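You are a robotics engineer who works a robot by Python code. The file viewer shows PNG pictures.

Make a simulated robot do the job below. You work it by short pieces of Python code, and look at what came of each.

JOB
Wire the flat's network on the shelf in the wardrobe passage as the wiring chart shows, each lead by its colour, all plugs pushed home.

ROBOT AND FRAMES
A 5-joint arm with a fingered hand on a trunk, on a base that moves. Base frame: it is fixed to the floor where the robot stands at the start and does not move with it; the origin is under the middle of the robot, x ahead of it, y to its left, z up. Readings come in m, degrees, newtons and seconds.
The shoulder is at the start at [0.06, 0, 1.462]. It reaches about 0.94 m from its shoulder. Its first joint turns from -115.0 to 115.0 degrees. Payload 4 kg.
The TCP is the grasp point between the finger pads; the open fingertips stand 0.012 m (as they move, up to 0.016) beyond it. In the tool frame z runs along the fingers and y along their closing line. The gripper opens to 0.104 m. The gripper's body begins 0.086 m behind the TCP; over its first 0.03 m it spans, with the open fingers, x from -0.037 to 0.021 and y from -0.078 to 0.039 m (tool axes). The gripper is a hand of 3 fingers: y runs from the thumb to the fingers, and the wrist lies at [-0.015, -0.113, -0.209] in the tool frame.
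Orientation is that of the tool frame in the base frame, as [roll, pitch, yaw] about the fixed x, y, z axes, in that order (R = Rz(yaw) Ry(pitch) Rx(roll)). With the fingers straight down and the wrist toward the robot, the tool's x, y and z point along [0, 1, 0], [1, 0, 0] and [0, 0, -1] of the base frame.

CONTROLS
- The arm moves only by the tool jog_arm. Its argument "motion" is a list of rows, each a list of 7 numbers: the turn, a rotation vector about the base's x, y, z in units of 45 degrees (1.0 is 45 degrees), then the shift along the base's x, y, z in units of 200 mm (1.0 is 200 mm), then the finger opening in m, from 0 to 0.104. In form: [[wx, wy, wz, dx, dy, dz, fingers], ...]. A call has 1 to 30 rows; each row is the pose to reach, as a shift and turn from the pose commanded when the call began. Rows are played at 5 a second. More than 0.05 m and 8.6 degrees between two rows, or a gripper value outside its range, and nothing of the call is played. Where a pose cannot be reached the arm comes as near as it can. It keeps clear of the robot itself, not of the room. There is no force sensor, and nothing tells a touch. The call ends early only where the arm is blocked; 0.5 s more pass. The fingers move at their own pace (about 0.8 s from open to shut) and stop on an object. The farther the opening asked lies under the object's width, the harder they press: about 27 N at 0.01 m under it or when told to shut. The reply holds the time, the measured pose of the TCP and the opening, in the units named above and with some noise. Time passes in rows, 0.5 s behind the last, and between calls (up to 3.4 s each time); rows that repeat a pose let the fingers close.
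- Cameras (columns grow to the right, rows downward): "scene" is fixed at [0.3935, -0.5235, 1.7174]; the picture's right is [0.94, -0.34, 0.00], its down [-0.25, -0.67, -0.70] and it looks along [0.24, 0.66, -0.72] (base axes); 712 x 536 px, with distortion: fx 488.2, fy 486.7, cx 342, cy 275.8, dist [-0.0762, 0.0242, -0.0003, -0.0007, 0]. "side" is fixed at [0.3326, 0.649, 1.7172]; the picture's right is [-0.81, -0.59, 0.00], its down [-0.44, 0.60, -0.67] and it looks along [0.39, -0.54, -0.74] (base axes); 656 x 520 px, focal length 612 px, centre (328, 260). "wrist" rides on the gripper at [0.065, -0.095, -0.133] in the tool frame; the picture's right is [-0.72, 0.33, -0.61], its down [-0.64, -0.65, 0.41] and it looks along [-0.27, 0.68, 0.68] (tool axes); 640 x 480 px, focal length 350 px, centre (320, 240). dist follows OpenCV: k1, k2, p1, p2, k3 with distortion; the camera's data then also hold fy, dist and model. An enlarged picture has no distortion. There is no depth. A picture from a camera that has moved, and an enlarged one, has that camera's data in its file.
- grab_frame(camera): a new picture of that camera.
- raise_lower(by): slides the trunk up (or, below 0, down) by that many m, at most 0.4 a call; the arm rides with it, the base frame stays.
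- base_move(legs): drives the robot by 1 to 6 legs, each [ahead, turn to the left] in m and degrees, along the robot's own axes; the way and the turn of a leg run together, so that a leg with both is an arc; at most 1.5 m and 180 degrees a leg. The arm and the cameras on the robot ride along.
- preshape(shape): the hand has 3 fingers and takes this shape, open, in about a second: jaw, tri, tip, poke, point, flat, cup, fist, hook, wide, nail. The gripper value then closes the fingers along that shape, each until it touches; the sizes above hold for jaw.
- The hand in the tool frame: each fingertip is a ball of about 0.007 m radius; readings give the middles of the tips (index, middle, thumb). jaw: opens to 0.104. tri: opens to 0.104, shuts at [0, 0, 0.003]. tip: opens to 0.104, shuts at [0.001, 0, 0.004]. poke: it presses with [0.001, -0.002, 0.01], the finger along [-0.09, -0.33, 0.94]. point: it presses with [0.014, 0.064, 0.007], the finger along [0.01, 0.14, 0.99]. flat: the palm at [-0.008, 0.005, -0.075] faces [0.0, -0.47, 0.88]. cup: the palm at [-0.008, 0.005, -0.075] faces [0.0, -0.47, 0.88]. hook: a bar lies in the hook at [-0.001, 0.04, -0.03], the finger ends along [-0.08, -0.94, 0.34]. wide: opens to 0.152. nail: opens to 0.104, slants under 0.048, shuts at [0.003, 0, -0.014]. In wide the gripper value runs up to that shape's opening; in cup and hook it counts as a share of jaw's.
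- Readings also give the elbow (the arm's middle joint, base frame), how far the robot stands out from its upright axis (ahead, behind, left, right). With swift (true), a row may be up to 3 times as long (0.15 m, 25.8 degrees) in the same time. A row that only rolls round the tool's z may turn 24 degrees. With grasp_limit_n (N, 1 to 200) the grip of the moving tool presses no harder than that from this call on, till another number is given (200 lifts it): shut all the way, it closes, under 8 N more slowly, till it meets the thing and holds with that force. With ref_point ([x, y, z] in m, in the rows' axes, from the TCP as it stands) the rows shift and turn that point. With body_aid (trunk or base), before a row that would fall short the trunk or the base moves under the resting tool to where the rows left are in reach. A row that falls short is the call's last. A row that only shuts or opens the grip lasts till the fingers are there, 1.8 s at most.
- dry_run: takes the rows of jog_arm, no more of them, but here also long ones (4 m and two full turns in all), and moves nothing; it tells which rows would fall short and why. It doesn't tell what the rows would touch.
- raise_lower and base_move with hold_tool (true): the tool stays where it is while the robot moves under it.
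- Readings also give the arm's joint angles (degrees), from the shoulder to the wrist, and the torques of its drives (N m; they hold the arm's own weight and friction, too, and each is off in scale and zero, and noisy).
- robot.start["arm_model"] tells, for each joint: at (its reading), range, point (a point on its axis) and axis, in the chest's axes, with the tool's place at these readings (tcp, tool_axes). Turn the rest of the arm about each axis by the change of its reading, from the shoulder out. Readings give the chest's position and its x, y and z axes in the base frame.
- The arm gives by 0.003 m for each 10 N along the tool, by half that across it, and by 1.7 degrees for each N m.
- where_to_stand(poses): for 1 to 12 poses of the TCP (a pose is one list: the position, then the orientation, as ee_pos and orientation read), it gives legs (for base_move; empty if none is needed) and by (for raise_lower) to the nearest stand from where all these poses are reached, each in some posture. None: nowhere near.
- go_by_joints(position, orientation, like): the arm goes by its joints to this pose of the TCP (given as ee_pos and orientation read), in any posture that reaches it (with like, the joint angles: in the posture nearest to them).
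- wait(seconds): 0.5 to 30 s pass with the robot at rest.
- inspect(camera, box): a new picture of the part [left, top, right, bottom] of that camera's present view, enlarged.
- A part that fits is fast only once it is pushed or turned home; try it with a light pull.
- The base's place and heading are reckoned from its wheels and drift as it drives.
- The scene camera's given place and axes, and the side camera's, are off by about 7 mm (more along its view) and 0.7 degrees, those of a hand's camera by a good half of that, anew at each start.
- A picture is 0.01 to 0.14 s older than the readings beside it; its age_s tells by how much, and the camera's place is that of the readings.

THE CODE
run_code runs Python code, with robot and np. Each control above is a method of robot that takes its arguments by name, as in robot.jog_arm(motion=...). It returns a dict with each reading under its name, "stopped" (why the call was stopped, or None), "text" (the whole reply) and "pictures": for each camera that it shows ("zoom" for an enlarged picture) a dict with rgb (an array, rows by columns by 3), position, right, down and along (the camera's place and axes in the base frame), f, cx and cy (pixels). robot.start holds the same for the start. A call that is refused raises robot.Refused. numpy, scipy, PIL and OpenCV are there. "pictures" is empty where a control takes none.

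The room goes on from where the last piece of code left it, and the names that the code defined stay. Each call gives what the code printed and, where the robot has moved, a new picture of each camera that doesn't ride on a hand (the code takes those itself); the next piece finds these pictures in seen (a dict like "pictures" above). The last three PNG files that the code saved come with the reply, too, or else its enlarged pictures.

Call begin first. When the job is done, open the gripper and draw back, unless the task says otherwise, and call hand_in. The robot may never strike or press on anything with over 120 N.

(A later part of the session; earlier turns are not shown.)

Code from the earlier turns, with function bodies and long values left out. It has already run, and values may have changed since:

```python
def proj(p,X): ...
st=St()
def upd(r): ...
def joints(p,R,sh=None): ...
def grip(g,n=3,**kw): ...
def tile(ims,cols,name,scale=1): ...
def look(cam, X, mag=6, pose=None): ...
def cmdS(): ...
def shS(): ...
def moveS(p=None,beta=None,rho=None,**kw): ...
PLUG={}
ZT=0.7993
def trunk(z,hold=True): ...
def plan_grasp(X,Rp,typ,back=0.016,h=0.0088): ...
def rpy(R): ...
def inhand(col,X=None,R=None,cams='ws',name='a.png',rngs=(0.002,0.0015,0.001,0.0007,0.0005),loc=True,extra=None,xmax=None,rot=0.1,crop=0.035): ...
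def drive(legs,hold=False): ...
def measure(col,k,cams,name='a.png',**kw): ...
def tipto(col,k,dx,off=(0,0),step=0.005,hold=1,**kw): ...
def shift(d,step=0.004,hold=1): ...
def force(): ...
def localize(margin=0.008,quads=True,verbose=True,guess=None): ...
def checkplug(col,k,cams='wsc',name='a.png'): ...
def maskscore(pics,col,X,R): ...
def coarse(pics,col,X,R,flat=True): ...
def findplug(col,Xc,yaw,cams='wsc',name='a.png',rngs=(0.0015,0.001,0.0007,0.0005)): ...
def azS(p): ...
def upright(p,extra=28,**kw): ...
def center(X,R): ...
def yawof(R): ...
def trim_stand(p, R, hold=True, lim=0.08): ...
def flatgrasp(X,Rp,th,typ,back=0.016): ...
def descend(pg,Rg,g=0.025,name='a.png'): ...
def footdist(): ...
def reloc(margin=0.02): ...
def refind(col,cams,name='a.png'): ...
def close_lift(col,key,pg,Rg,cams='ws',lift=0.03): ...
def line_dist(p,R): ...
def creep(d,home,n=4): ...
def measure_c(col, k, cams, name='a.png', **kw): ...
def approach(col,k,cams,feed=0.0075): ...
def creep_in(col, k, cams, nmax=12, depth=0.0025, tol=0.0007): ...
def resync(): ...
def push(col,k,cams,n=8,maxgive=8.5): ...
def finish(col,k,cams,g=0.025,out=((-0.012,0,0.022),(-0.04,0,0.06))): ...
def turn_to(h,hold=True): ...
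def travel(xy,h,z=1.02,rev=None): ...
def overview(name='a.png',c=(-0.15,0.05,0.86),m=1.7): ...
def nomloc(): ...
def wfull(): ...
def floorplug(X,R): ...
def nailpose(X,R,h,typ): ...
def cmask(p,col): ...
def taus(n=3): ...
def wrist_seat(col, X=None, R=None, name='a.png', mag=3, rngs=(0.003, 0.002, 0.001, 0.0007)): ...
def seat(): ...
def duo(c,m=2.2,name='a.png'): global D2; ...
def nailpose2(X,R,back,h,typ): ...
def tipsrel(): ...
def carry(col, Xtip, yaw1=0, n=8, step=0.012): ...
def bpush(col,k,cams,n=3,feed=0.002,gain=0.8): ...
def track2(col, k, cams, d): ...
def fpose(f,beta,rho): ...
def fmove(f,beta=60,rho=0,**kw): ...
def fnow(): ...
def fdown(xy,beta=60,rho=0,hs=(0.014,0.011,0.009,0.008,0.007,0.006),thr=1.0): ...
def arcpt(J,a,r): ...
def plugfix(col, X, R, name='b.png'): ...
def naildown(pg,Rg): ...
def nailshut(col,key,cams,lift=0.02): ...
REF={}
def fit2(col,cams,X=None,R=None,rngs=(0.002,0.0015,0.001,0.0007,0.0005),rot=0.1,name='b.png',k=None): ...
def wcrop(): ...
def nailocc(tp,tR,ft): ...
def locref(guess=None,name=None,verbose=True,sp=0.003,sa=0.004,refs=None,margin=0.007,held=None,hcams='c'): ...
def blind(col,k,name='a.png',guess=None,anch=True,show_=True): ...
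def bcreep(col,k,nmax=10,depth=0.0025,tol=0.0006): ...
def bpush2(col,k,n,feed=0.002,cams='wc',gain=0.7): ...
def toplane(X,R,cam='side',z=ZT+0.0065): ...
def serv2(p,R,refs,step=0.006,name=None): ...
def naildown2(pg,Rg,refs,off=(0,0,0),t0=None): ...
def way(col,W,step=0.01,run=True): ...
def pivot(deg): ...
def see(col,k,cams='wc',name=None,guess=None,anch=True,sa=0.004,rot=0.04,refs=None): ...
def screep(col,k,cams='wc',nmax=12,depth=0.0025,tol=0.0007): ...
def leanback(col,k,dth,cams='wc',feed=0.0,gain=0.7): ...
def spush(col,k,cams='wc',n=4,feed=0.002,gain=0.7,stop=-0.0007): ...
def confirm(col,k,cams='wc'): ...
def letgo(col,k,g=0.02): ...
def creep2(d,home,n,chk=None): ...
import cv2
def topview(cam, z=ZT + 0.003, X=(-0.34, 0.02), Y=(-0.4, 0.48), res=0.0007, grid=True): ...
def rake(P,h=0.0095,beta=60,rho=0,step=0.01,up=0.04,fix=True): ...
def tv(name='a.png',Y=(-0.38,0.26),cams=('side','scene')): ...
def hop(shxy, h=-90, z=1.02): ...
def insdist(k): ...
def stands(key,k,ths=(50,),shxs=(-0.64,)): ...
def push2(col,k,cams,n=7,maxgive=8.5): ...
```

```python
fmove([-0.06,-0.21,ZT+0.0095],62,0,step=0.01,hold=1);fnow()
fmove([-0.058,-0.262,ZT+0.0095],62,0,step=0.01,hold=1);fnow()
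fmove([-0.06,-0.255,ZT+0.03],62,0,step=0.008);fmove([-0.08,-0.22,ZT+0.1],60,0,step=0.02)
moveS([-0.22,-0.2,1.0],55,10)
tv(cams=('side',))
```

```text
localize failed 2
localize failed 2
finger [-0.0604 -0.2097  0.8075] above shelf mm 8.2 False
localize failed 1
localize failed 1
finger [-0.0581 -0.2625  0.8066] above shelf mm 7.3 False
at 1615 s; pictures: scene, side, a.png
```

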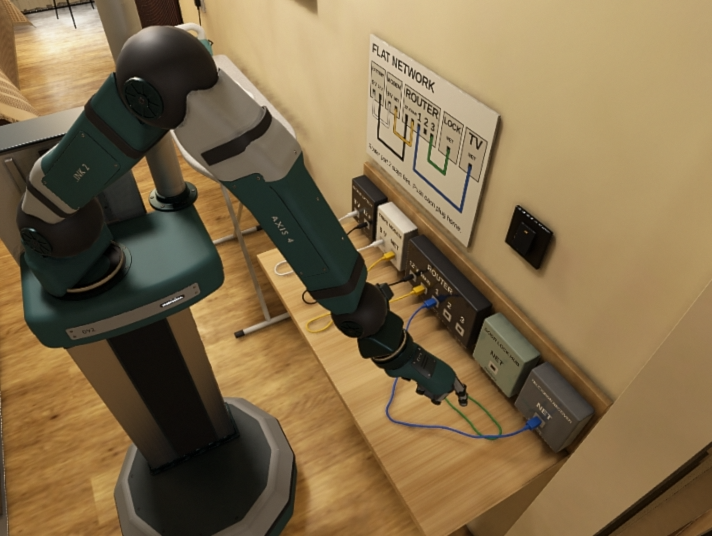

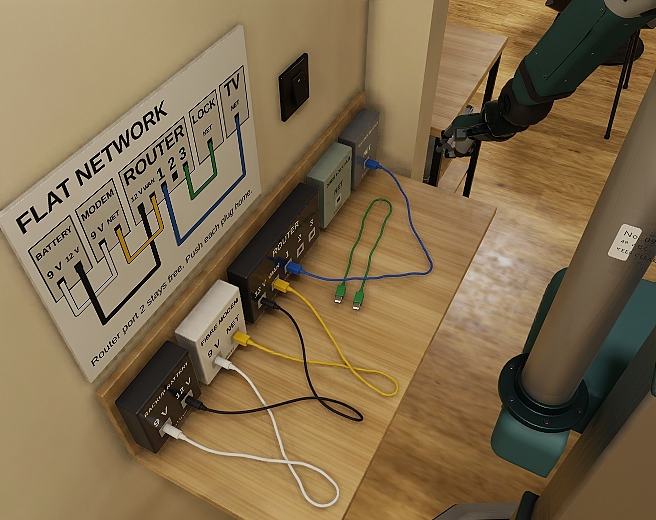

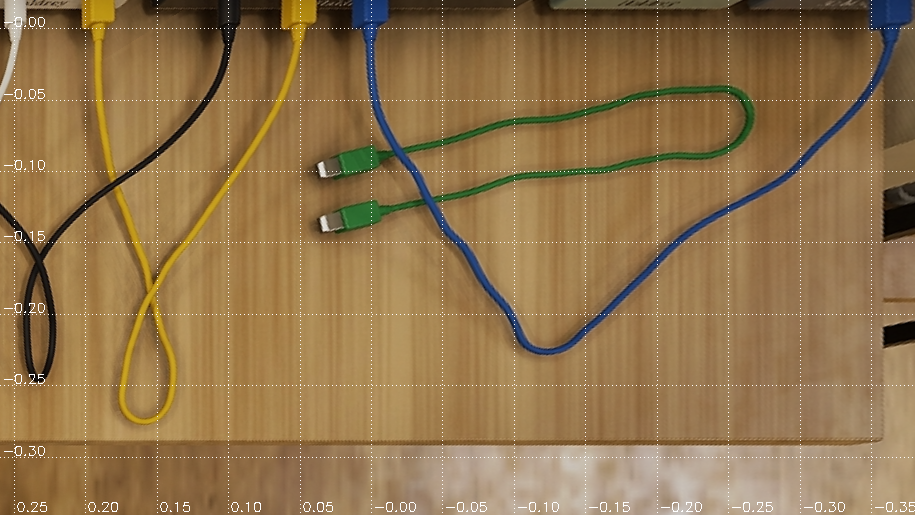

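```python
def cordat(col,cam,xy,dirv=(1,0),rng=0.012,z=ZT+0.003):
    # centre of a green cord on a short scan line through xy
    p=look(cam,np.array([*xy,z]),6);t=np.linspace(-rng,rng,97);d=np.array([*dirv,0.]);P=np.array([*xy,z])+t[:,None]*d
    uv=proj(p,P).astype(np.float32)-0.5;c=cv2.remap(np.ascontiguousarray(p['rgb']),uv[None,:,0],uv[None,:,1],cv2.INTER_LINEAR)[0].astype(float)
    w=np.clip(c[:,1]-c[:,0]-5,0,12);return (np.array(xy)+np.array(dirv)*(w@t)/w.sum()),(w>6).sum()*(t[1]-t[0])
moveS([-0.22,0.05,1.0],55,10);reloc()
q1=cordat('green','scene',(-0.0635,-0.115));print(q1)
q=q1[0]
fmove([*q,ZT+0.08],60,0);fmove([*q,ZT+0.03],60,0,step=0.015,hold=1);fnow();fmove([*q,ZT+0.018],60,0,step=0.006,hold=1);fnow()
h=fdown(q,60,0,hs=(0.015,0.013,0.012,0.011,0.010,0.009),thr=1.0);f=fnow()
tile([look('side',f,6),look('scene',f,6)],2,'a.png',0.8)
```

```text
coarse 7 0 shift mm [-1.2  2.3 -2.5] yaw 0.28
loc n=9 med=0.02px tcp [-0.2203  0.0517  0.9975] true-cmd mm [ 0.85 -0.58  0.03] deg [0.1  0.15 0.06]
anchored: base [ -0.6364   0.2343 -89.8866] sh [-0.6362  0.1743  1.2689]
(array([-0.0638, -0.115 ]), np.float64(0.004750000000000004))
finger [-0.0648 -0.1183  0.8276] above shelf mm 28.3 True
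finger [-0.0642 -0.1161  0.8172] above shelf mm 17.9 True
0.015 [0. 0. 0.]
0.013 [-0.14 -0.25 -0.02]
0.012 [ 0.1  -0.37  0.12]
0.011 [0.94 0.3  0.42]
0.01 [1.62 1.   0.77]
finger [-0.0631 -0.1158  0.8089] above shelf mm 9.6 True
at 1631 s; pictures: scene, side, a.png
```

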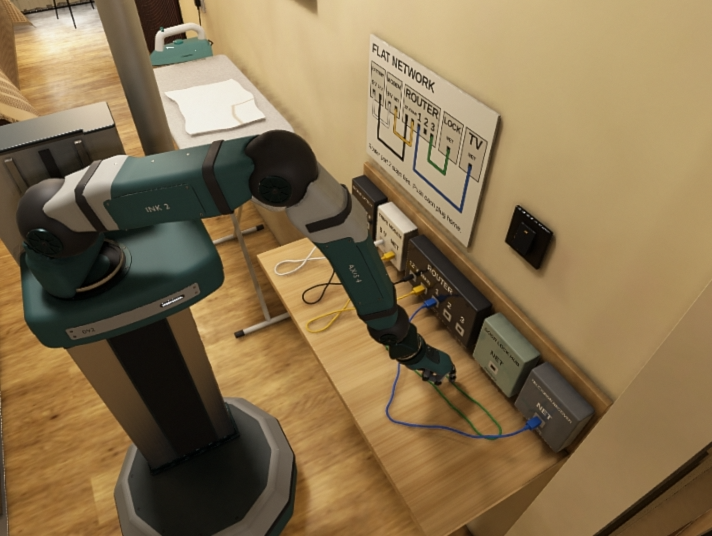

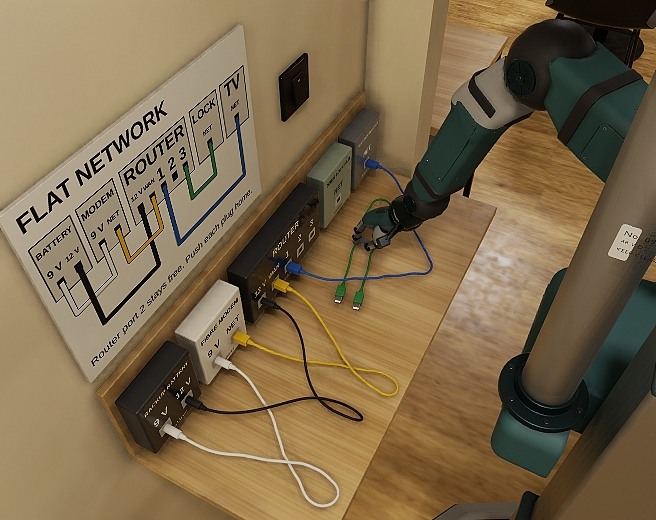

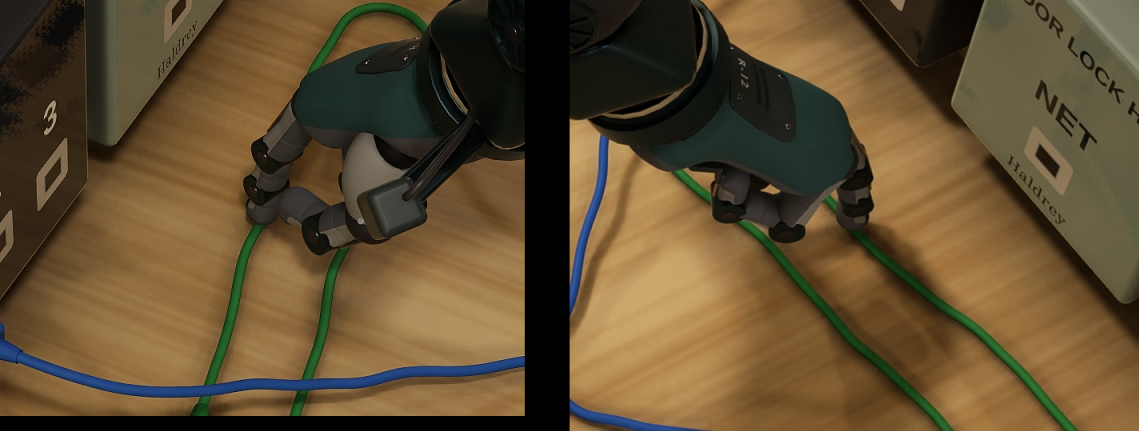

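```python
for q in [(-0.052,-0.14),(-0.045,-0.165),(-0.043,-0.195)]:
    fmove([*q,ZT+0.0098],60,0,step=0.006,hold=1);print(taus(1).round(2))
fnow()
tv()
```

```text
[-15.17  -2.92  -0.18]
[-15.95  -3.12  -0.38]
[-15.68  -3.04  -0.2 ]
localize failed 2
localize failed 2
finger [-0.0429 -0.1952  0.8078] above shelf mm 8.5 False
at 1637 s; pictures: scene, side, a.png
```

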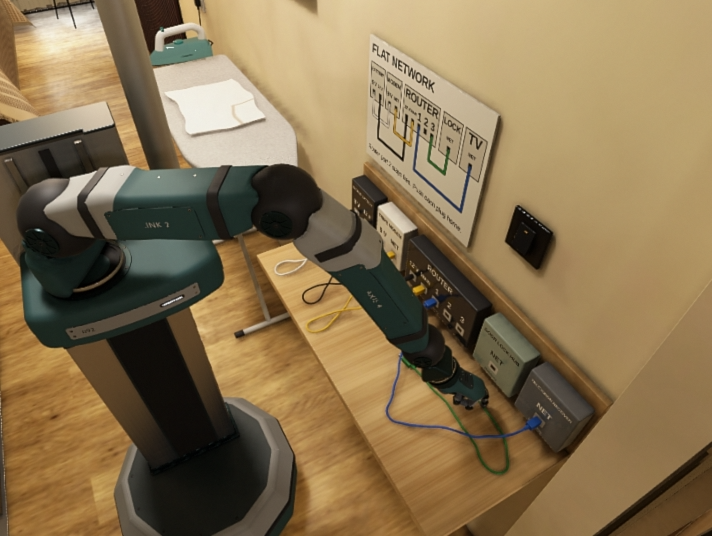

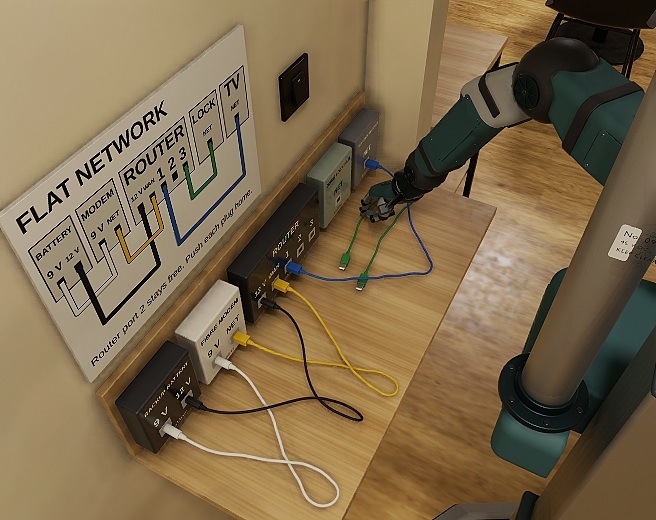

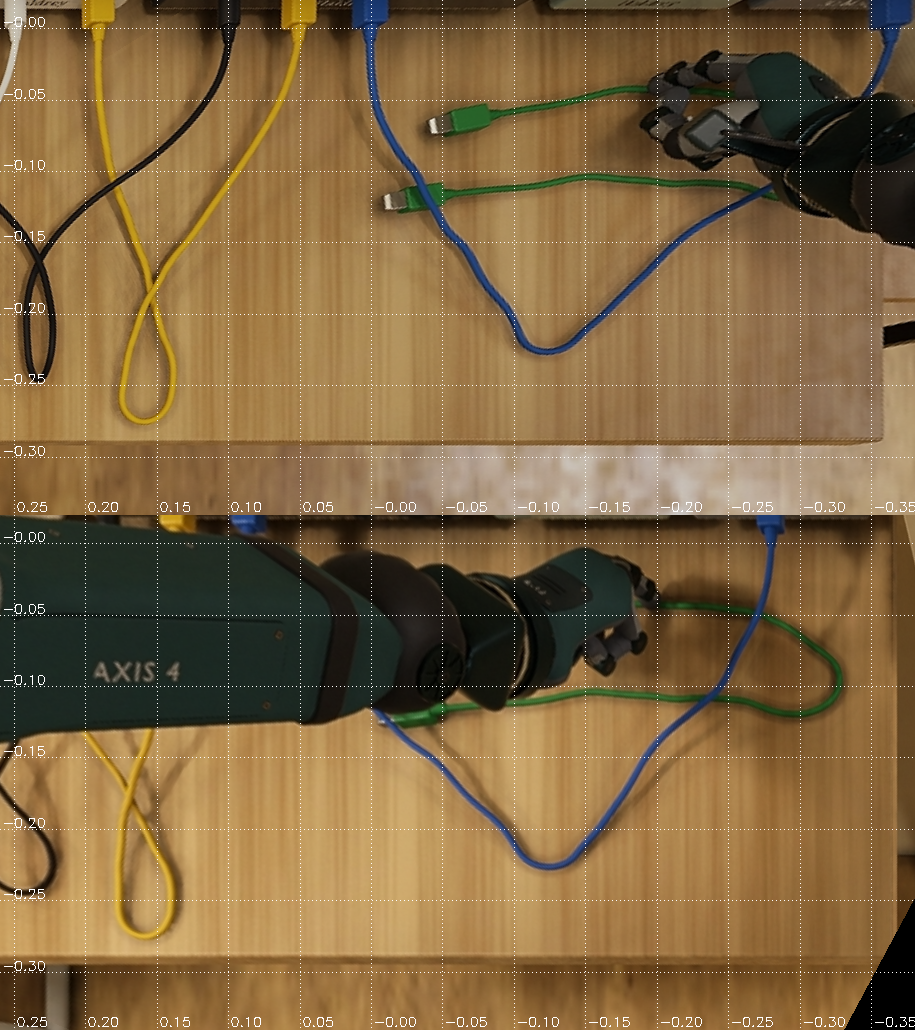

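```python
fmove([-0.045,-0.195,ZT+0.03],60,0,step=0.008);fmove([-0.07,-0.21,ZT+0.11],60,0,step=0.02)
fmove([-0.1,-0.308,ZT+0.11],60,0,step=0.02)
print(joints(st.cmd_p,st.cmd_R))
rake([(-0.1,-0.308),(-0.125,-0.322),(-0.17,-0.325),(-0.215,-0.315),(-0.255,-0.30)],h=0.0095,beta=62,up=0)
tv()
```

```text
[-34.2809 -20.2795  65.4636  14.8159  -0.0218   0.5872]
localize failed 0
localize failed 0
finger [-0.1018 -0.3085  0.8336] above shelf mm 34.3 False
localize failed 0
localize failed 0
finger [-0.1018 -0.3085  0.8166] above shelf mm 17.3 False
localize failed 0
localize failed 0
finger [-0.1018 -0.3085  0.8081] above shelf mm 8.8 False
localize failed 0
localize failed 0
finger [-0.1258 -0.3213  0.807 ] above shelf mm 7.7 False
localize failed 0
localize failed 0
finger [-0.1723 -0.3251  0.8079] above shelf mm 8.6 False
localize failed 0
localize failed 0
finger [-0.2158 -0.3143  0.8082] above shelf mm 8.9 False
localize failed 0
localize failed 0
finger [-0.2552 -0.3     0.8069] above shelf mm 7.6 False
at 1651 s; pictures: scene, side, a.png
```

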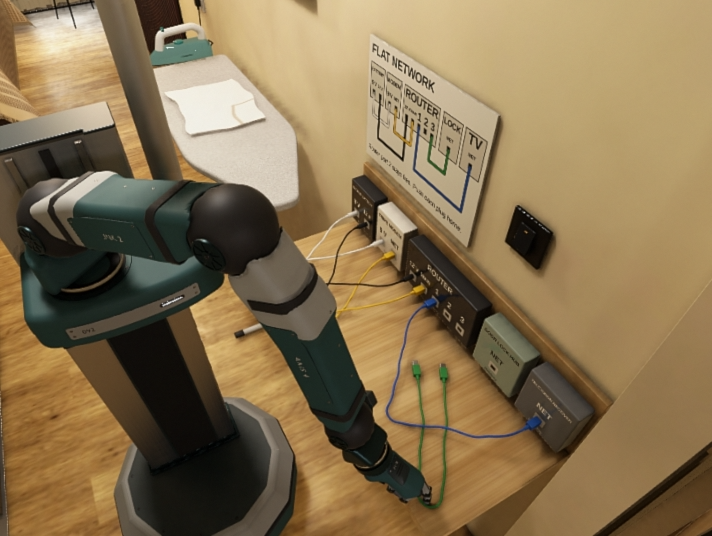

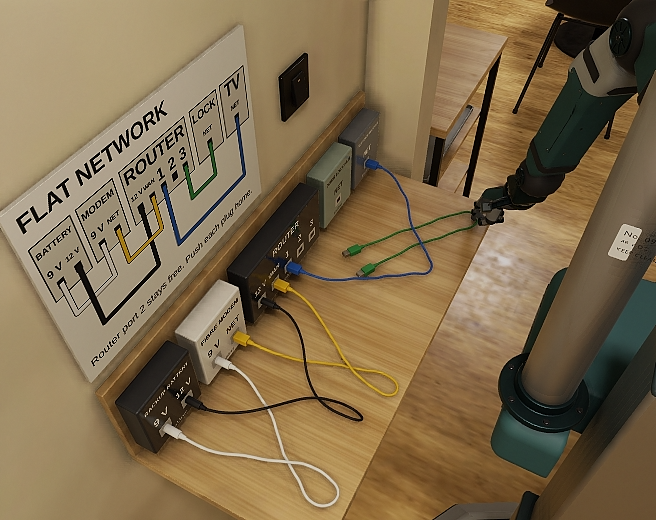

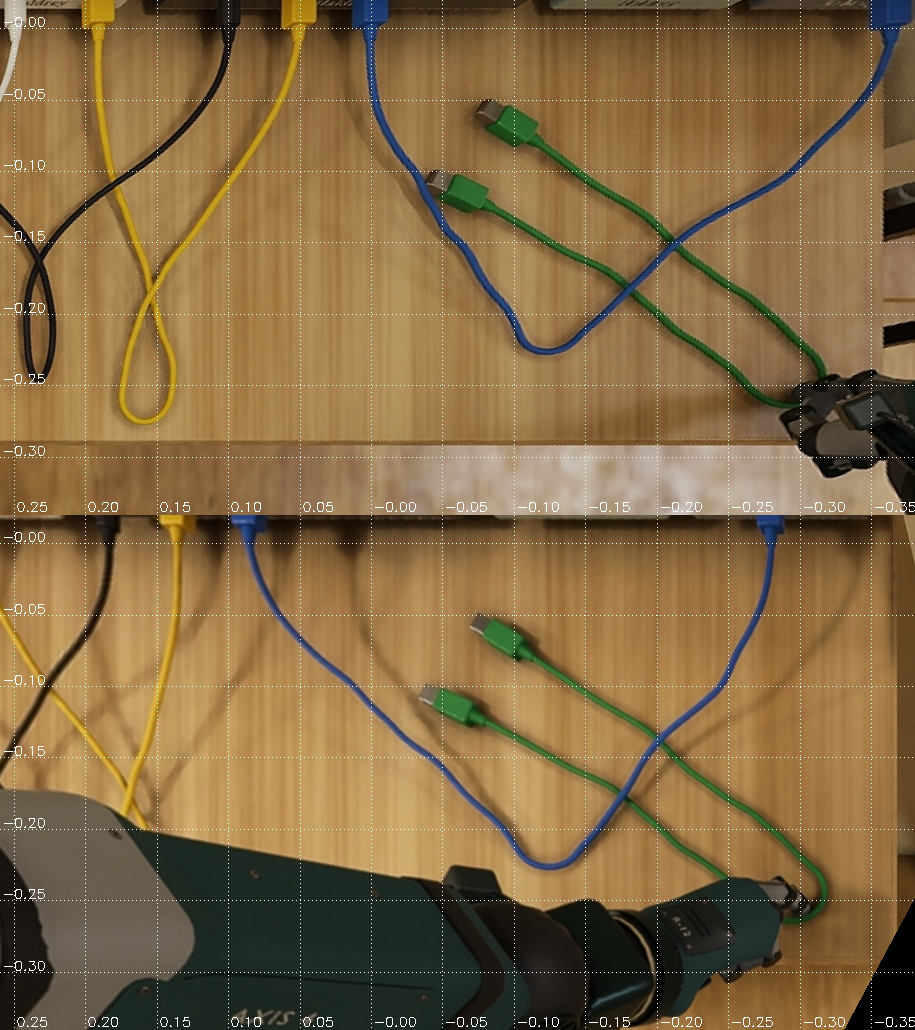

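```python
fmove([-0.25,-0.295,ZT+0.03],62,0,step=0.008);fmove([-0.22,-0.25,ZT+0.1],60,0,step=0.02)
moveS([-0.2,0.02,0.99],55,10);reloc()
fmove([-0.083,-0.081,ZT+0.08],60,0)
rake([(-0.083,-0.081),(-0.066,-0.093),(-0.053,-0.105)],h=0.0115,beta=60,step=0.005,up=0)
fmove([-0.059,-0.1,ZT+0.013],60,0,step=0.005);fmove([-0.065,-0.095,ZT+0.05],60,0,step=0.012)
rake([(-0.131,-0.053),(-0.11,-0.064),(-0.088,-0.08)],h=0.0115,beta=62,step=0.005,up=0)
fmove([-0.094,-0.075,ZT+0.013],62,0,step=0.005);fmove([-0.1,-0.07,ZT+0.07],60,0,step=0.012)
moveS([-0.2,0.1,1.0],55,10);reloc()
tv(cams=('scene',))
```

```text
coarse 8 0 shift mm [-1.2 -3.9 -1.1] yaw -0.06
loc n=10 med=0.02px tcp [-0.2007  0.0173  0.9888] true-cmd mm [ 0.47  1.26 -0.14] deg [-0.26  0.06 -0.27]
anchored: base [ -0.6375   0.2317 -90.2181] sh [-0.6378  0.1717  1.2711]
finger [-0.0853 -0.0768  0.833 ] above shelf mm 33.7 True
localize failed 2
finger [-0.0821 -0.0795  0.8147] above shelf mm 15.4 True
localize failed 2
localize failed 2
finger [-0.0843 -0.0802  0.8086] above shelf mm 9.3 False
localize failed 2
localize failed 2
finger [-0.0673 -0.0922  0.8086] above shelf mm 9.3 False
localize failed 2
localize failed 2
finger [-0.0543 -0.1042  0.8086] above shelf mm 9.3 False
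finger [-0.1336 -0.0539  0.8333] above shelf mm 34.0 True
finger [-0.1327 -0.0505  0.8135] above shelf mm 14.2 True
finger [-0.132  -0.0524  0.8086] above shelf mm 9.3 True
localize failed 2
finger [-0.1095 -0.062   0.8093] above shelf mm 10.0 True
localize failed 2
localize failed 2
finger [-0.0893 -0.0792  0.8086] above shelf mm 9.3 False
coarse 8 0 shift mm [ 0.2 -1.5  0.8] yaw 0.37
loc n=8 med=0.01px tcp [-0.2003  0.0994  1.0003] true-cmd mm [-0.5   0.94 -0.57] deg [-0.18 -0.21 -0.17]
anchored: base [ -0.6368   0.2328 -90.0102] sh [-0.6368  0.1728  1.2721]
at 1674 s; pictures: scene, side, a.png
```

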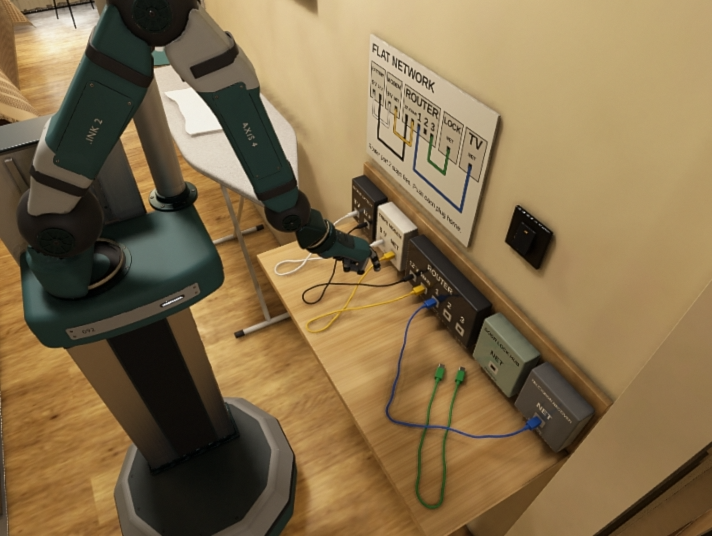

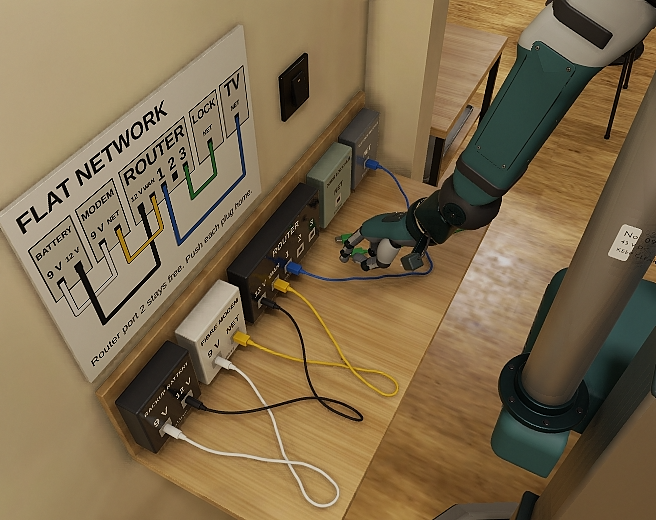

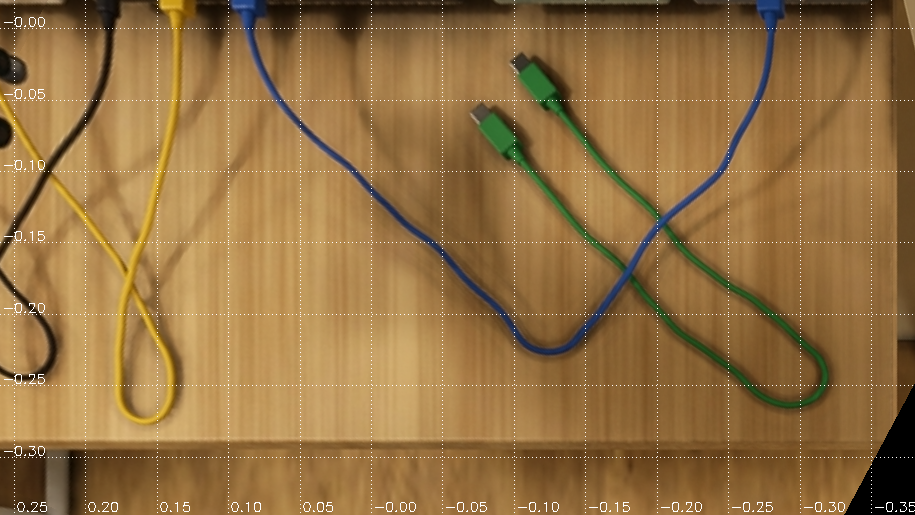

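```python
moveS([-0.24,-0.12,1.02],55,10)
PLUG['gr1']=findplug('green',[-0.039,-0.119,ZT+0.0065],39,cams='s',name=None)
moveS([-0.23,0.1,1.0],55,10)
PLUG['gr1']=findplug('green',[-0.039,-0.119,ZT+0.0065],39,cams='sc',name='a.png')
PLUG['gr2']=findplug('green',[-0.074,-0.09,ZT+0.0065],39,cams='sc',name='b.png')
stands('gr1','lock',(50,),(-0.62,-0.64));stands('gr2','r3',(50,),(-0.62,-0.64))
```

```text
coarse score 0.95 [-4.1 -0.2 -0.1]
green X [-0.0319 -0.1118  0.8043] rpy [ 1.7  0.2 39. ] n [63, 0] med 0.05
  coarse score 0.98 [-3.8 -0.1 -0.1]
green X [-0.0325 -0.1106  0.8051] rpy [-0.6  2.2 39.1] n [62, 0, 111, 35] med 0.4
  coarse score 0.94 [-3.6 -1.5  0.5]
green X [-0.0674 -0.0832  0.8053] rpy [ 0.6  1.9 40.5] n [28, 3, 110, 39] med 0.37
50 -0.62 pick [-0.62  -0.105] -5.4 0.373 ins [-0.62   0.382] -44.5 0.609
50 -0.64 pick [-0.64  -0.103] -5.4 0.393 ins [-0.64   0.401] -44.5 0.637
50 -0.62 pick [-0.62  -0.094] -4.1 0.338 ins [-0.62   0.495] -44.5 0.609
50 -0.64 pick [-0.64  -0.092] -4.1 0.358 ins [-0.64   0.514] -44.5 0.637
at 1679 s; pictures: scene, side, a.png, b.png
```

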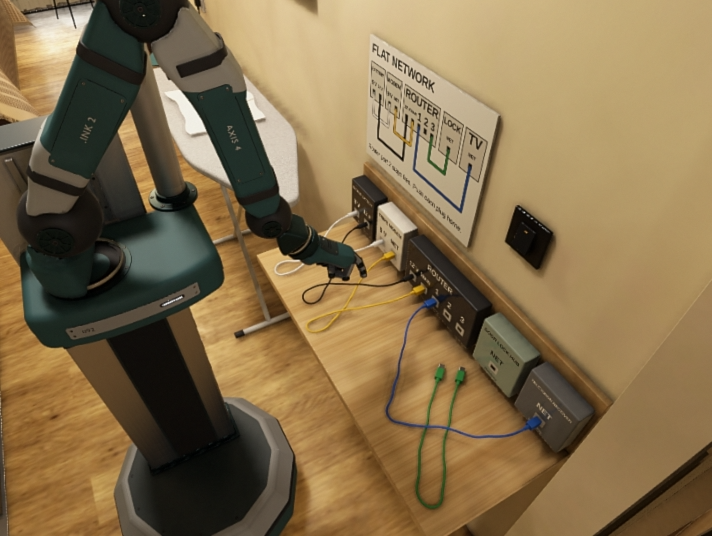

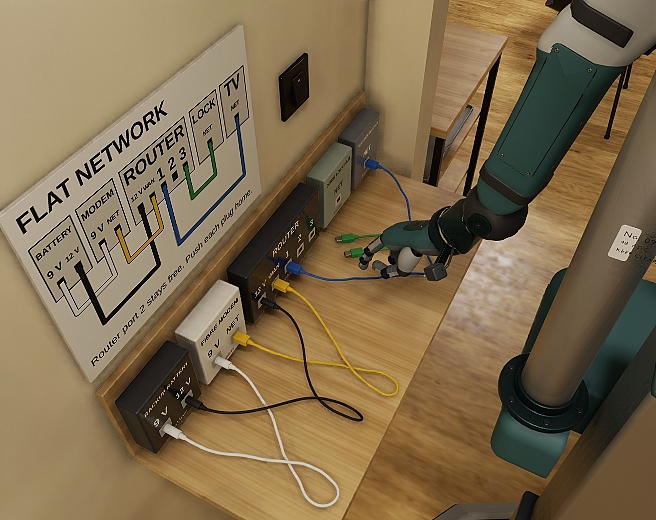

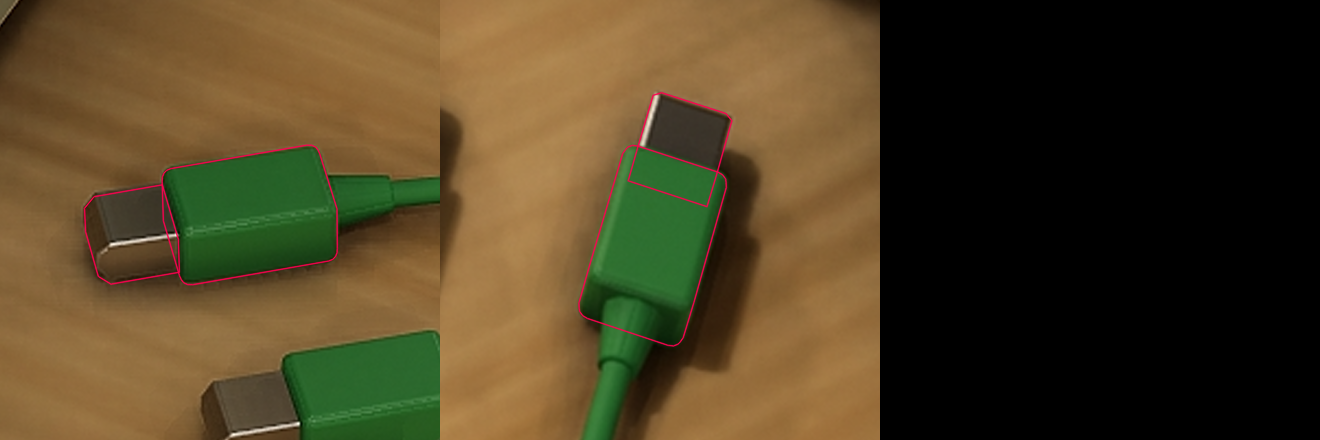

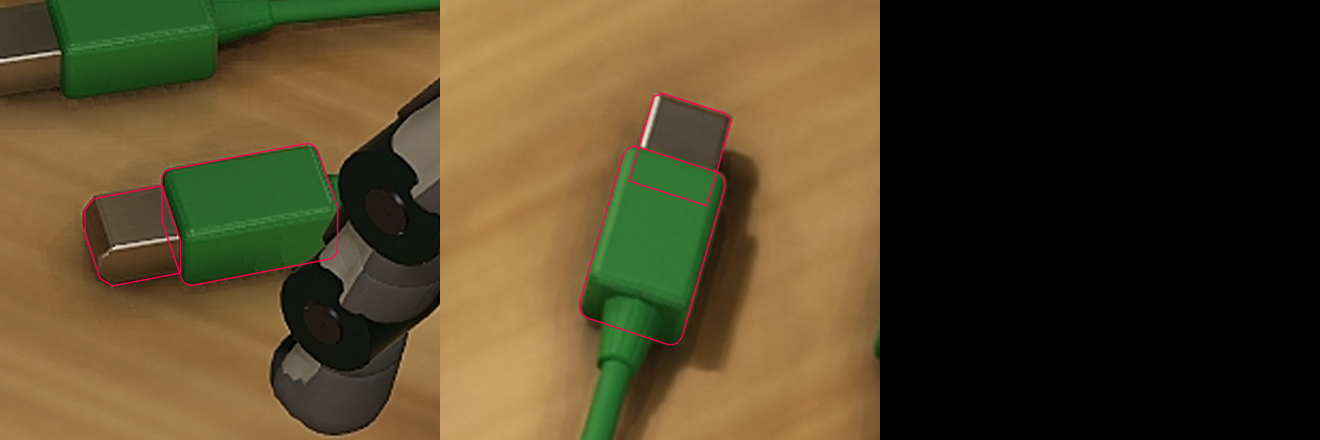

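```python
moveS([-0.2,0.08,1.08],50,20)
drive([[shS()[1]+0.104,0]],False);resync()
moveS([-0.17,-0.2,1.09],45,20)
trunk(1.18,False);resync()
upd(robot.preshape(shape='tip'));st.g=0.104
grip(0.023,3)
moveS([-0.15,-0.15,0.97],40,30);reloc()
pg,Rg=plan_grasp(*PLUG['gr1'],'A',back=0.015,h=0.0085)
descend(pg,Rg,g=0.023)
```

```text
base [ -0.6375  -0.0536 -90.3992] sh [-0.6379 -0.1136  1.2717]
coarse 6 0 shift mm [-0.1  0.5  0. ] yaw -0.17
loc n=8 med=0.01px tcp [-0.1497 -0.1499  0.9703] true-cmd mm [ 0.43 -0.45  0.32] deg [0.1  0.19 0.1 ]
anchored: base [ -0.6382  -0.0522 -90.4645] sh [-0.6387 -0.1122  1.1822]
theta 52.4 joints [  5.51 -15.8   96.12 -51.13  65.1    0.47]
servo err mm [-0.18 -2.13  1.15] deg [-0.17  0.45 -0.24]
servo err mm [-0.04  1.4  -2.51] deg [-0.01  0.14  0.1 ]
at 1695 s; pictures: scene, side, a.png
```

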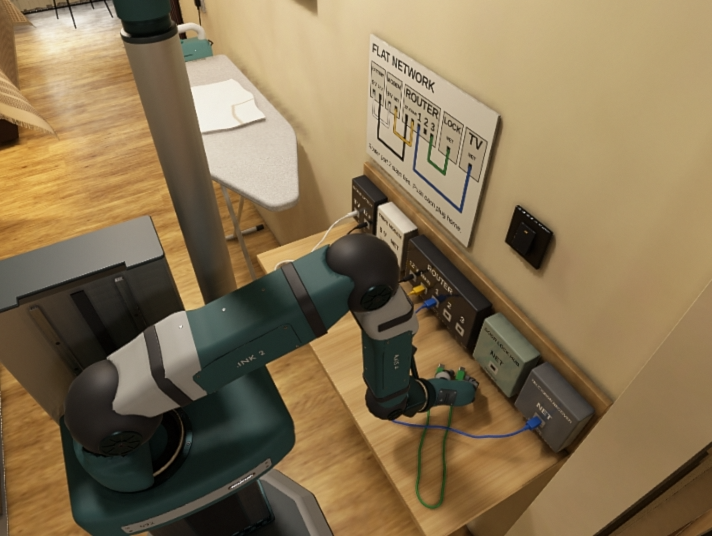

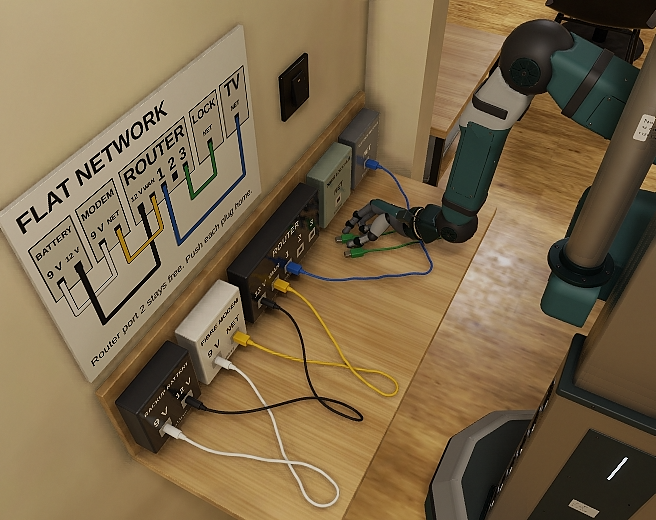

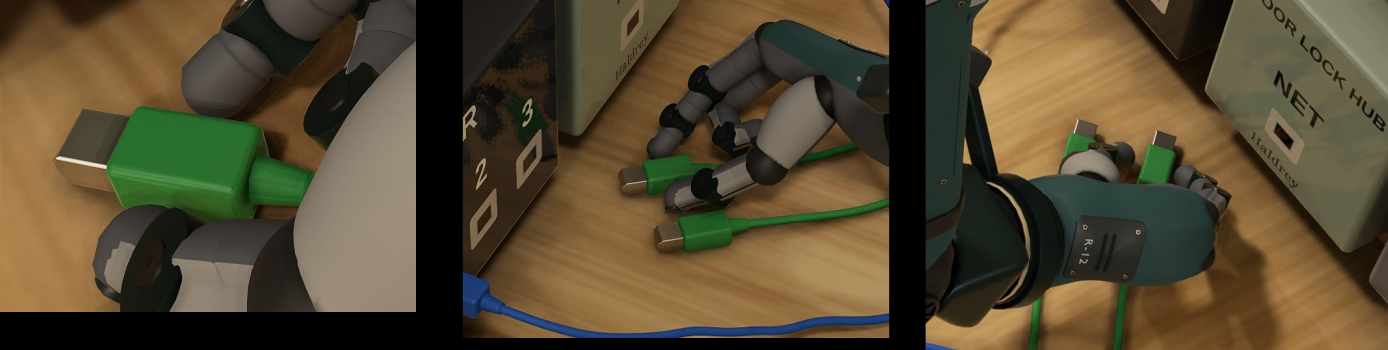

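```python
close_lift('green','gr1',pg,Rg,cams='wsc',lift=0.04)
d=insdist('lock')
```

```text
servo err mm [-0.07  0.61  0.79] deg [-0.04  0.06  0.02]
5 0.0085 [[0.0013, 0.0123, 0.0042], [-0.0086, -0.0025, -0.0519], [0.0003, -0.015, 0.003]]
20 0.0083 [[0.0009, 0.0118, 0.0047], [-0.009, -0.0025, -0.059], [0.0005, -0.0142, 0.003]]
200 0.0077 [[0.0004, 0.0109, 0.004], [-0.009, -0.0025, -0.059], [0.0009, -0.0134, 0.003]]
green X [-0.0335 -0.109   0.8053] rpy [-0.9  1.4 40.2] n [56, 37, 46, 26, 51, 30] med 0.72
  pinch in plug frame mm [-15.4  -0.9   2.6] a_tool [ 0.592 -0.018  0.806] b_tool [-0.025 -1.    -0.005] w 0.0077
green X [-0.033  -0.1101  0.845 ] rpy [ 0.2  1.1 39.5] n [59, 46, 53, 48, 49, 34] med 0.64
  pinch in plug frame mm [-15.1  -0.8   2.9] a_tool [ 0.598 -0.008  0.801] b_tool [-0.003 -1.    -0.008] w 0.0078
drive -0.479 base then [-0.6344  0.4265] reach 0.595 J1 46.7
at 1701 s; pictures: scene, side, a.png
```

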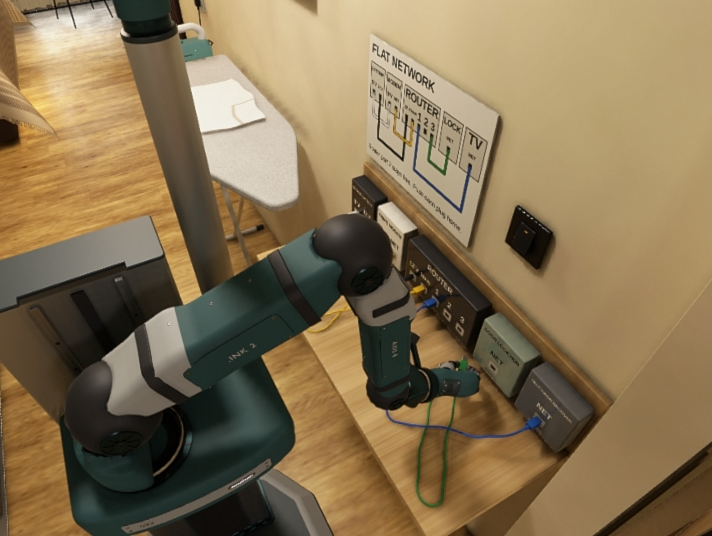

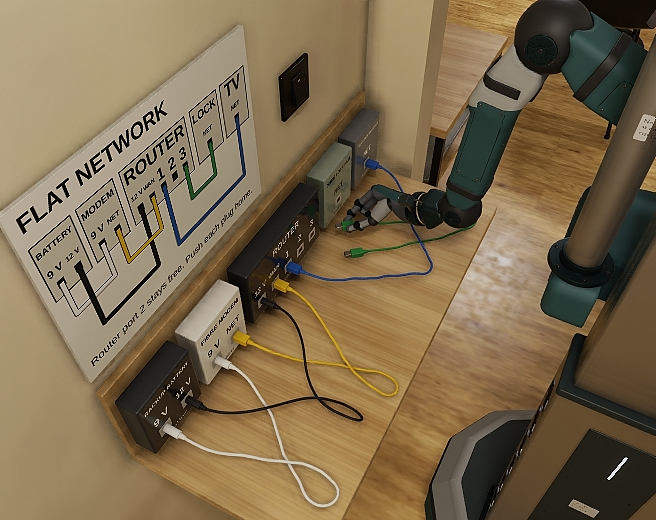

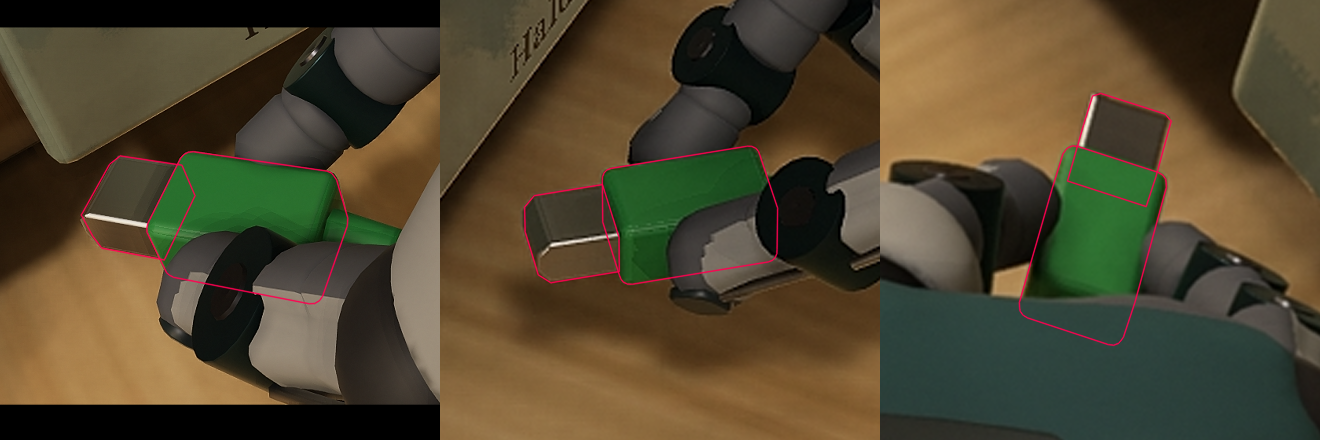

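```python
home=np.array([-0.052,-0.142,0.853])
creep2(-0.44,home,11);resync()
moveS([-0.052,-0.15,0.864],step=0.01,hold=1)
localize(0.014);inhand('green',cams='wsc',loc=False);st.tso=st.tp-st.Rso@st.cmd_p;st.dR=st.tR@cmdS()[1].T
d=insdist('lock')
```

```text
base [ -0.6378  -0.0123 -90.4588] sh [-0.6383 -0.0723  1.1814]
base [ -0.6382   0.0257 -90.4003] sh [-0.6386 -0.0343  1.1824]
base [ -0.6363   0.068  -90.3811] sh [-0.6367  0.008   1.1829]
base [ -0.6354   0.1081 -90.4044] sh [-0.6358  0.0481  1.1827]
base [ -0.6358   0.1476 -90.4633] sh [-0.6363  0.0876  1.1828]
base [ -0.6363   0.1873 -90.4872] sh [-0.6368  0.1273  1.1824]
base [ -0.6359   0.2285 -90.4877] sh [-0.6364  0.1685  1.1827]
base [ -0.6347   0.2665 -90.5292] sh [-0.6353  0.2065  1.1819]
base [ -0.6344   0.3072 -90.5233] sh [-0.6349  0.2472  1.1825]
base [ -0.6348   0.3452 -90.5411] sh [-0.6354  0.2852  1.1825]
base [ -0.6334   0.3853 -90.5933] sh [-0.6341  0.3253  1.1825]
loc n=7 med=0.01px tcp [-0.0508 -0.1471  0.8628] true-cmd mm [ 1.19  2.9  -1.16] deg [0.11 0.13 0.18]
green X [-0.0332 -0.1455  0.8591] rpy [ 2.6 -2.3  3. ] n [57, 38, 64, 43, 52, 40] med 0.41
  pinch in plug frame mm [-15.2  -0.6   2.6] a_tool [ 0.647 -0.026  0.762] b_tool [ 0.011 -0.999 -0.044] w 0.0091
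drive -0.103 base then [-0.6309  0.4908] reach 0.639 J1 43.6
at 1735 s; pictures: scene, side, a.png
```

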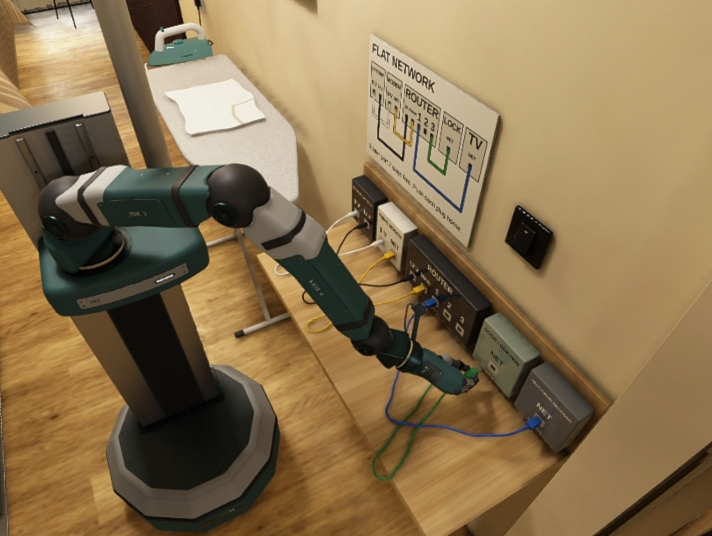

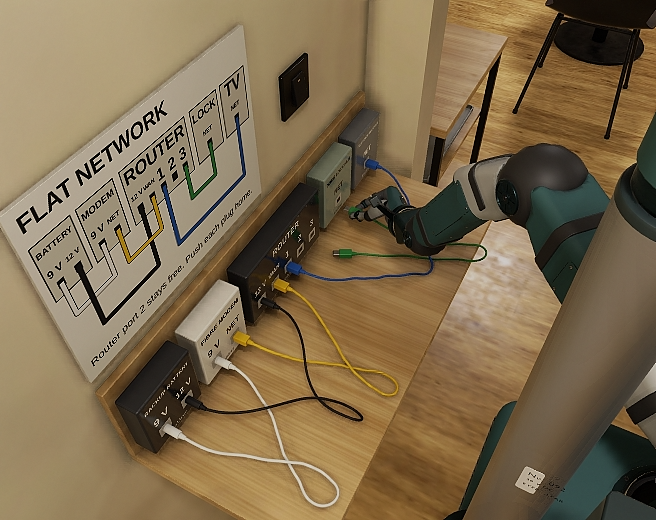

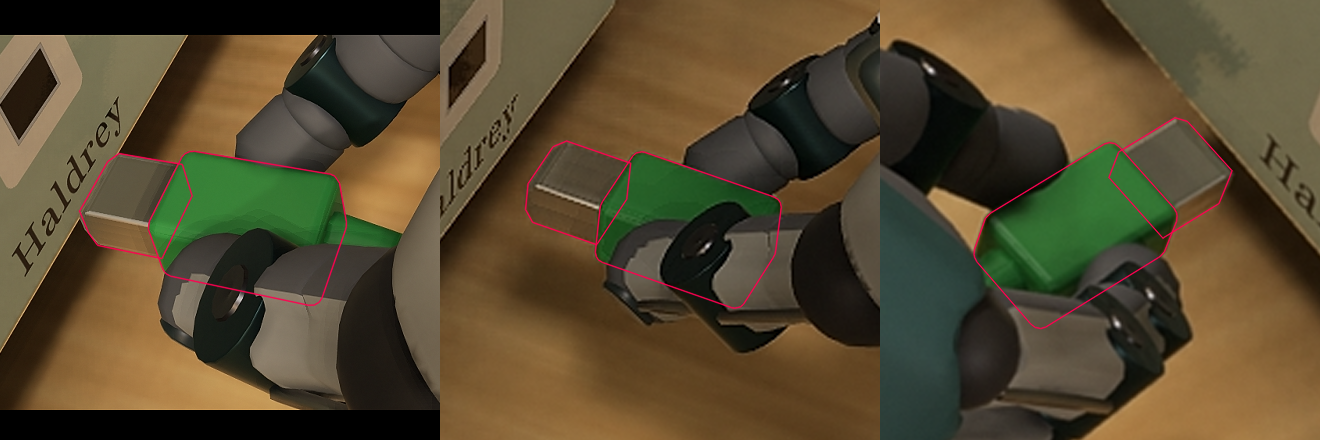

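```python
creep2(-0.082,np.array([-0.05,-0.172,0.866]),2);resync()
localize(0.012);inhand('green',cams='wsc',loc=False,name=None);st.tso=st.tp-st.Rso@st.cmd_p;st.dR=st.tR@cmdS()[1].T
tipto('green','lock',-0.012,wts=(1.5,1,0.7));measure('green','lock','wsc');insdist('lock')
```

```text
base [ -0.634    0.4305 -90.6067] sh [-0.6346  0.3705  1.1832]
base [ -0.6321   0.4721 -90.6239] sh [-0.6328  0.4121  1.1827]
loc n=6 med=0.01px tcp [-0.0468 -0.1307  0.8653] true-cmd mm [ 3.54 -0.66 -0.84] deg [ 0.05 -0.03  0.08]
green X [-0.0297 -0.13    0.8607] rpy [ 3.1 -2.3  2.4] n [57, 46, 64, 42, 57, 32] med 0.38
  pinch in plug frame mm [-14.6   0.1   3.4] a_tool [ 0.646 -0.075  0.759] b_tool [-0.012 -0.996 -0.089] w 0.0079
plan beta,rho [28.8 61.5] plug rpy [ 0.2 -0.6  3.1] D 0.649
green X [-0.0244 -0.1589  0.863 ] rpy [ 1.  -0.4  2.2] n [56, 47, 60, 41, 53, 24] med 0.39
  pinch in plug frame mm [-14.7  -0.3   3. ] a_tool [ 0.644 -0.06   0.763] b_tool [ 0.005 -0.997 -0.082] w 0.0094
  TIP - socket mm [-11.55   0.46  -0.56] rpy [ 1.  -0.4  2.2] tau [ -0.25 -18.25  -5.74  -1.01  -0.03]
drive -0.071 base then [-0.6323  0.5439] reach 0.677 J1 41.4
at 1743 s; pictures: scene, side, a.png
```

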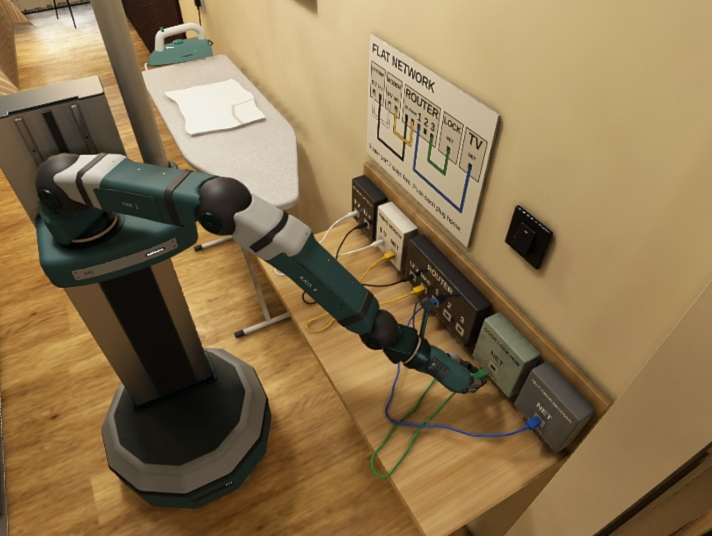

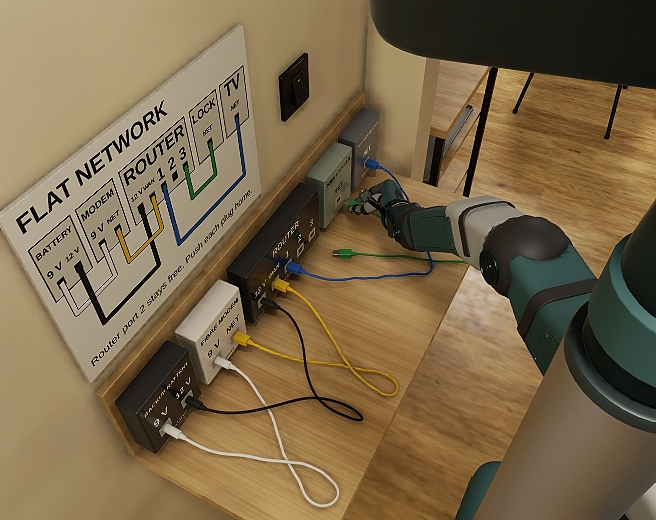

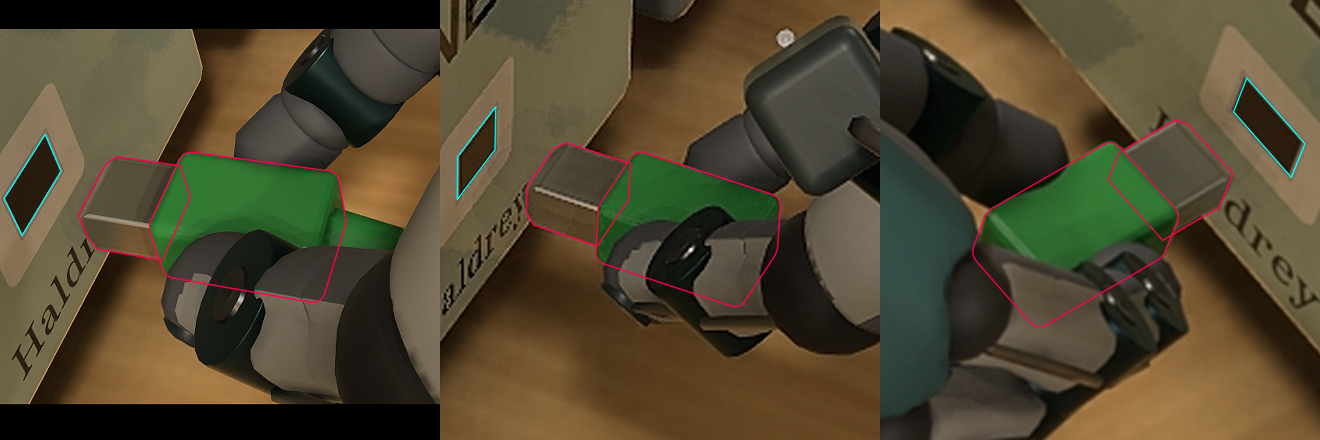

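```python
tipto('green','lock',-0.005,wts=(1.5,1,0.7));measure('green','lock','wsc')
r=rpy(st.pR)
if np.abs(r[:2]).max()<2 and abs(r[2])<3.5: print(creep_in('green','lock','wsc'))
```

```text
plan beta,rho [28.1 61. ] plug rpy [ 0.2 -0.5  2.7] D 0.654
green X [-0.0188 -0.1591  0.8653] rpy [-0.5 -1.   3.1] n [54, 41, 59, 39, 55, 38] med 0.42
  pinch in plug frame mm [-14.6  -0.4   3. ] a_tool [ 0.648 -0.066  0.759] b_tool [-0.005 -0.997 -0.082] w 0.0094
  TIP - socket mm [-5.89  0.51  1.83] rpy [-0.5 -1.   3.1] tau [ -0.43 -19.26  -5.75  -1.21   0.07]
tip mm [-4.16 -1.12  0.54] rpy [ 0.2 -1.1  0.2] give [ 1.2 -0.2 -0. ] tau [ -0.43 -18.56  -5.32]
tip mm [-1.63 -0.35 -0.69] rpy [ 0.9 -0.4  0.7] give [0.4 0.2 0.7] tau [ -0.13 -18.82  -5.38]
tip mm [ 0.8  -0.08  0.43] rpy [ 1.  -1.7  0.9] give [-0.1  0.3  0.7] tau [ -0.32 -18.6   -5.81]
tip mm [2.5  0.06 0.37] rpy [ 0.4 -2.3  1.4] give [0.  0.4 0.6] tau [ -2.11 -19.16  -6.26]
tip mm [3.64 0.45 0.33] rpy [-1.8 -1.5  4.5] give [0.1 1.2 0. ] tau [ -2.18 -18.61  -6.03]
True
at 1749 s; pictures: scene, side, a.png
```

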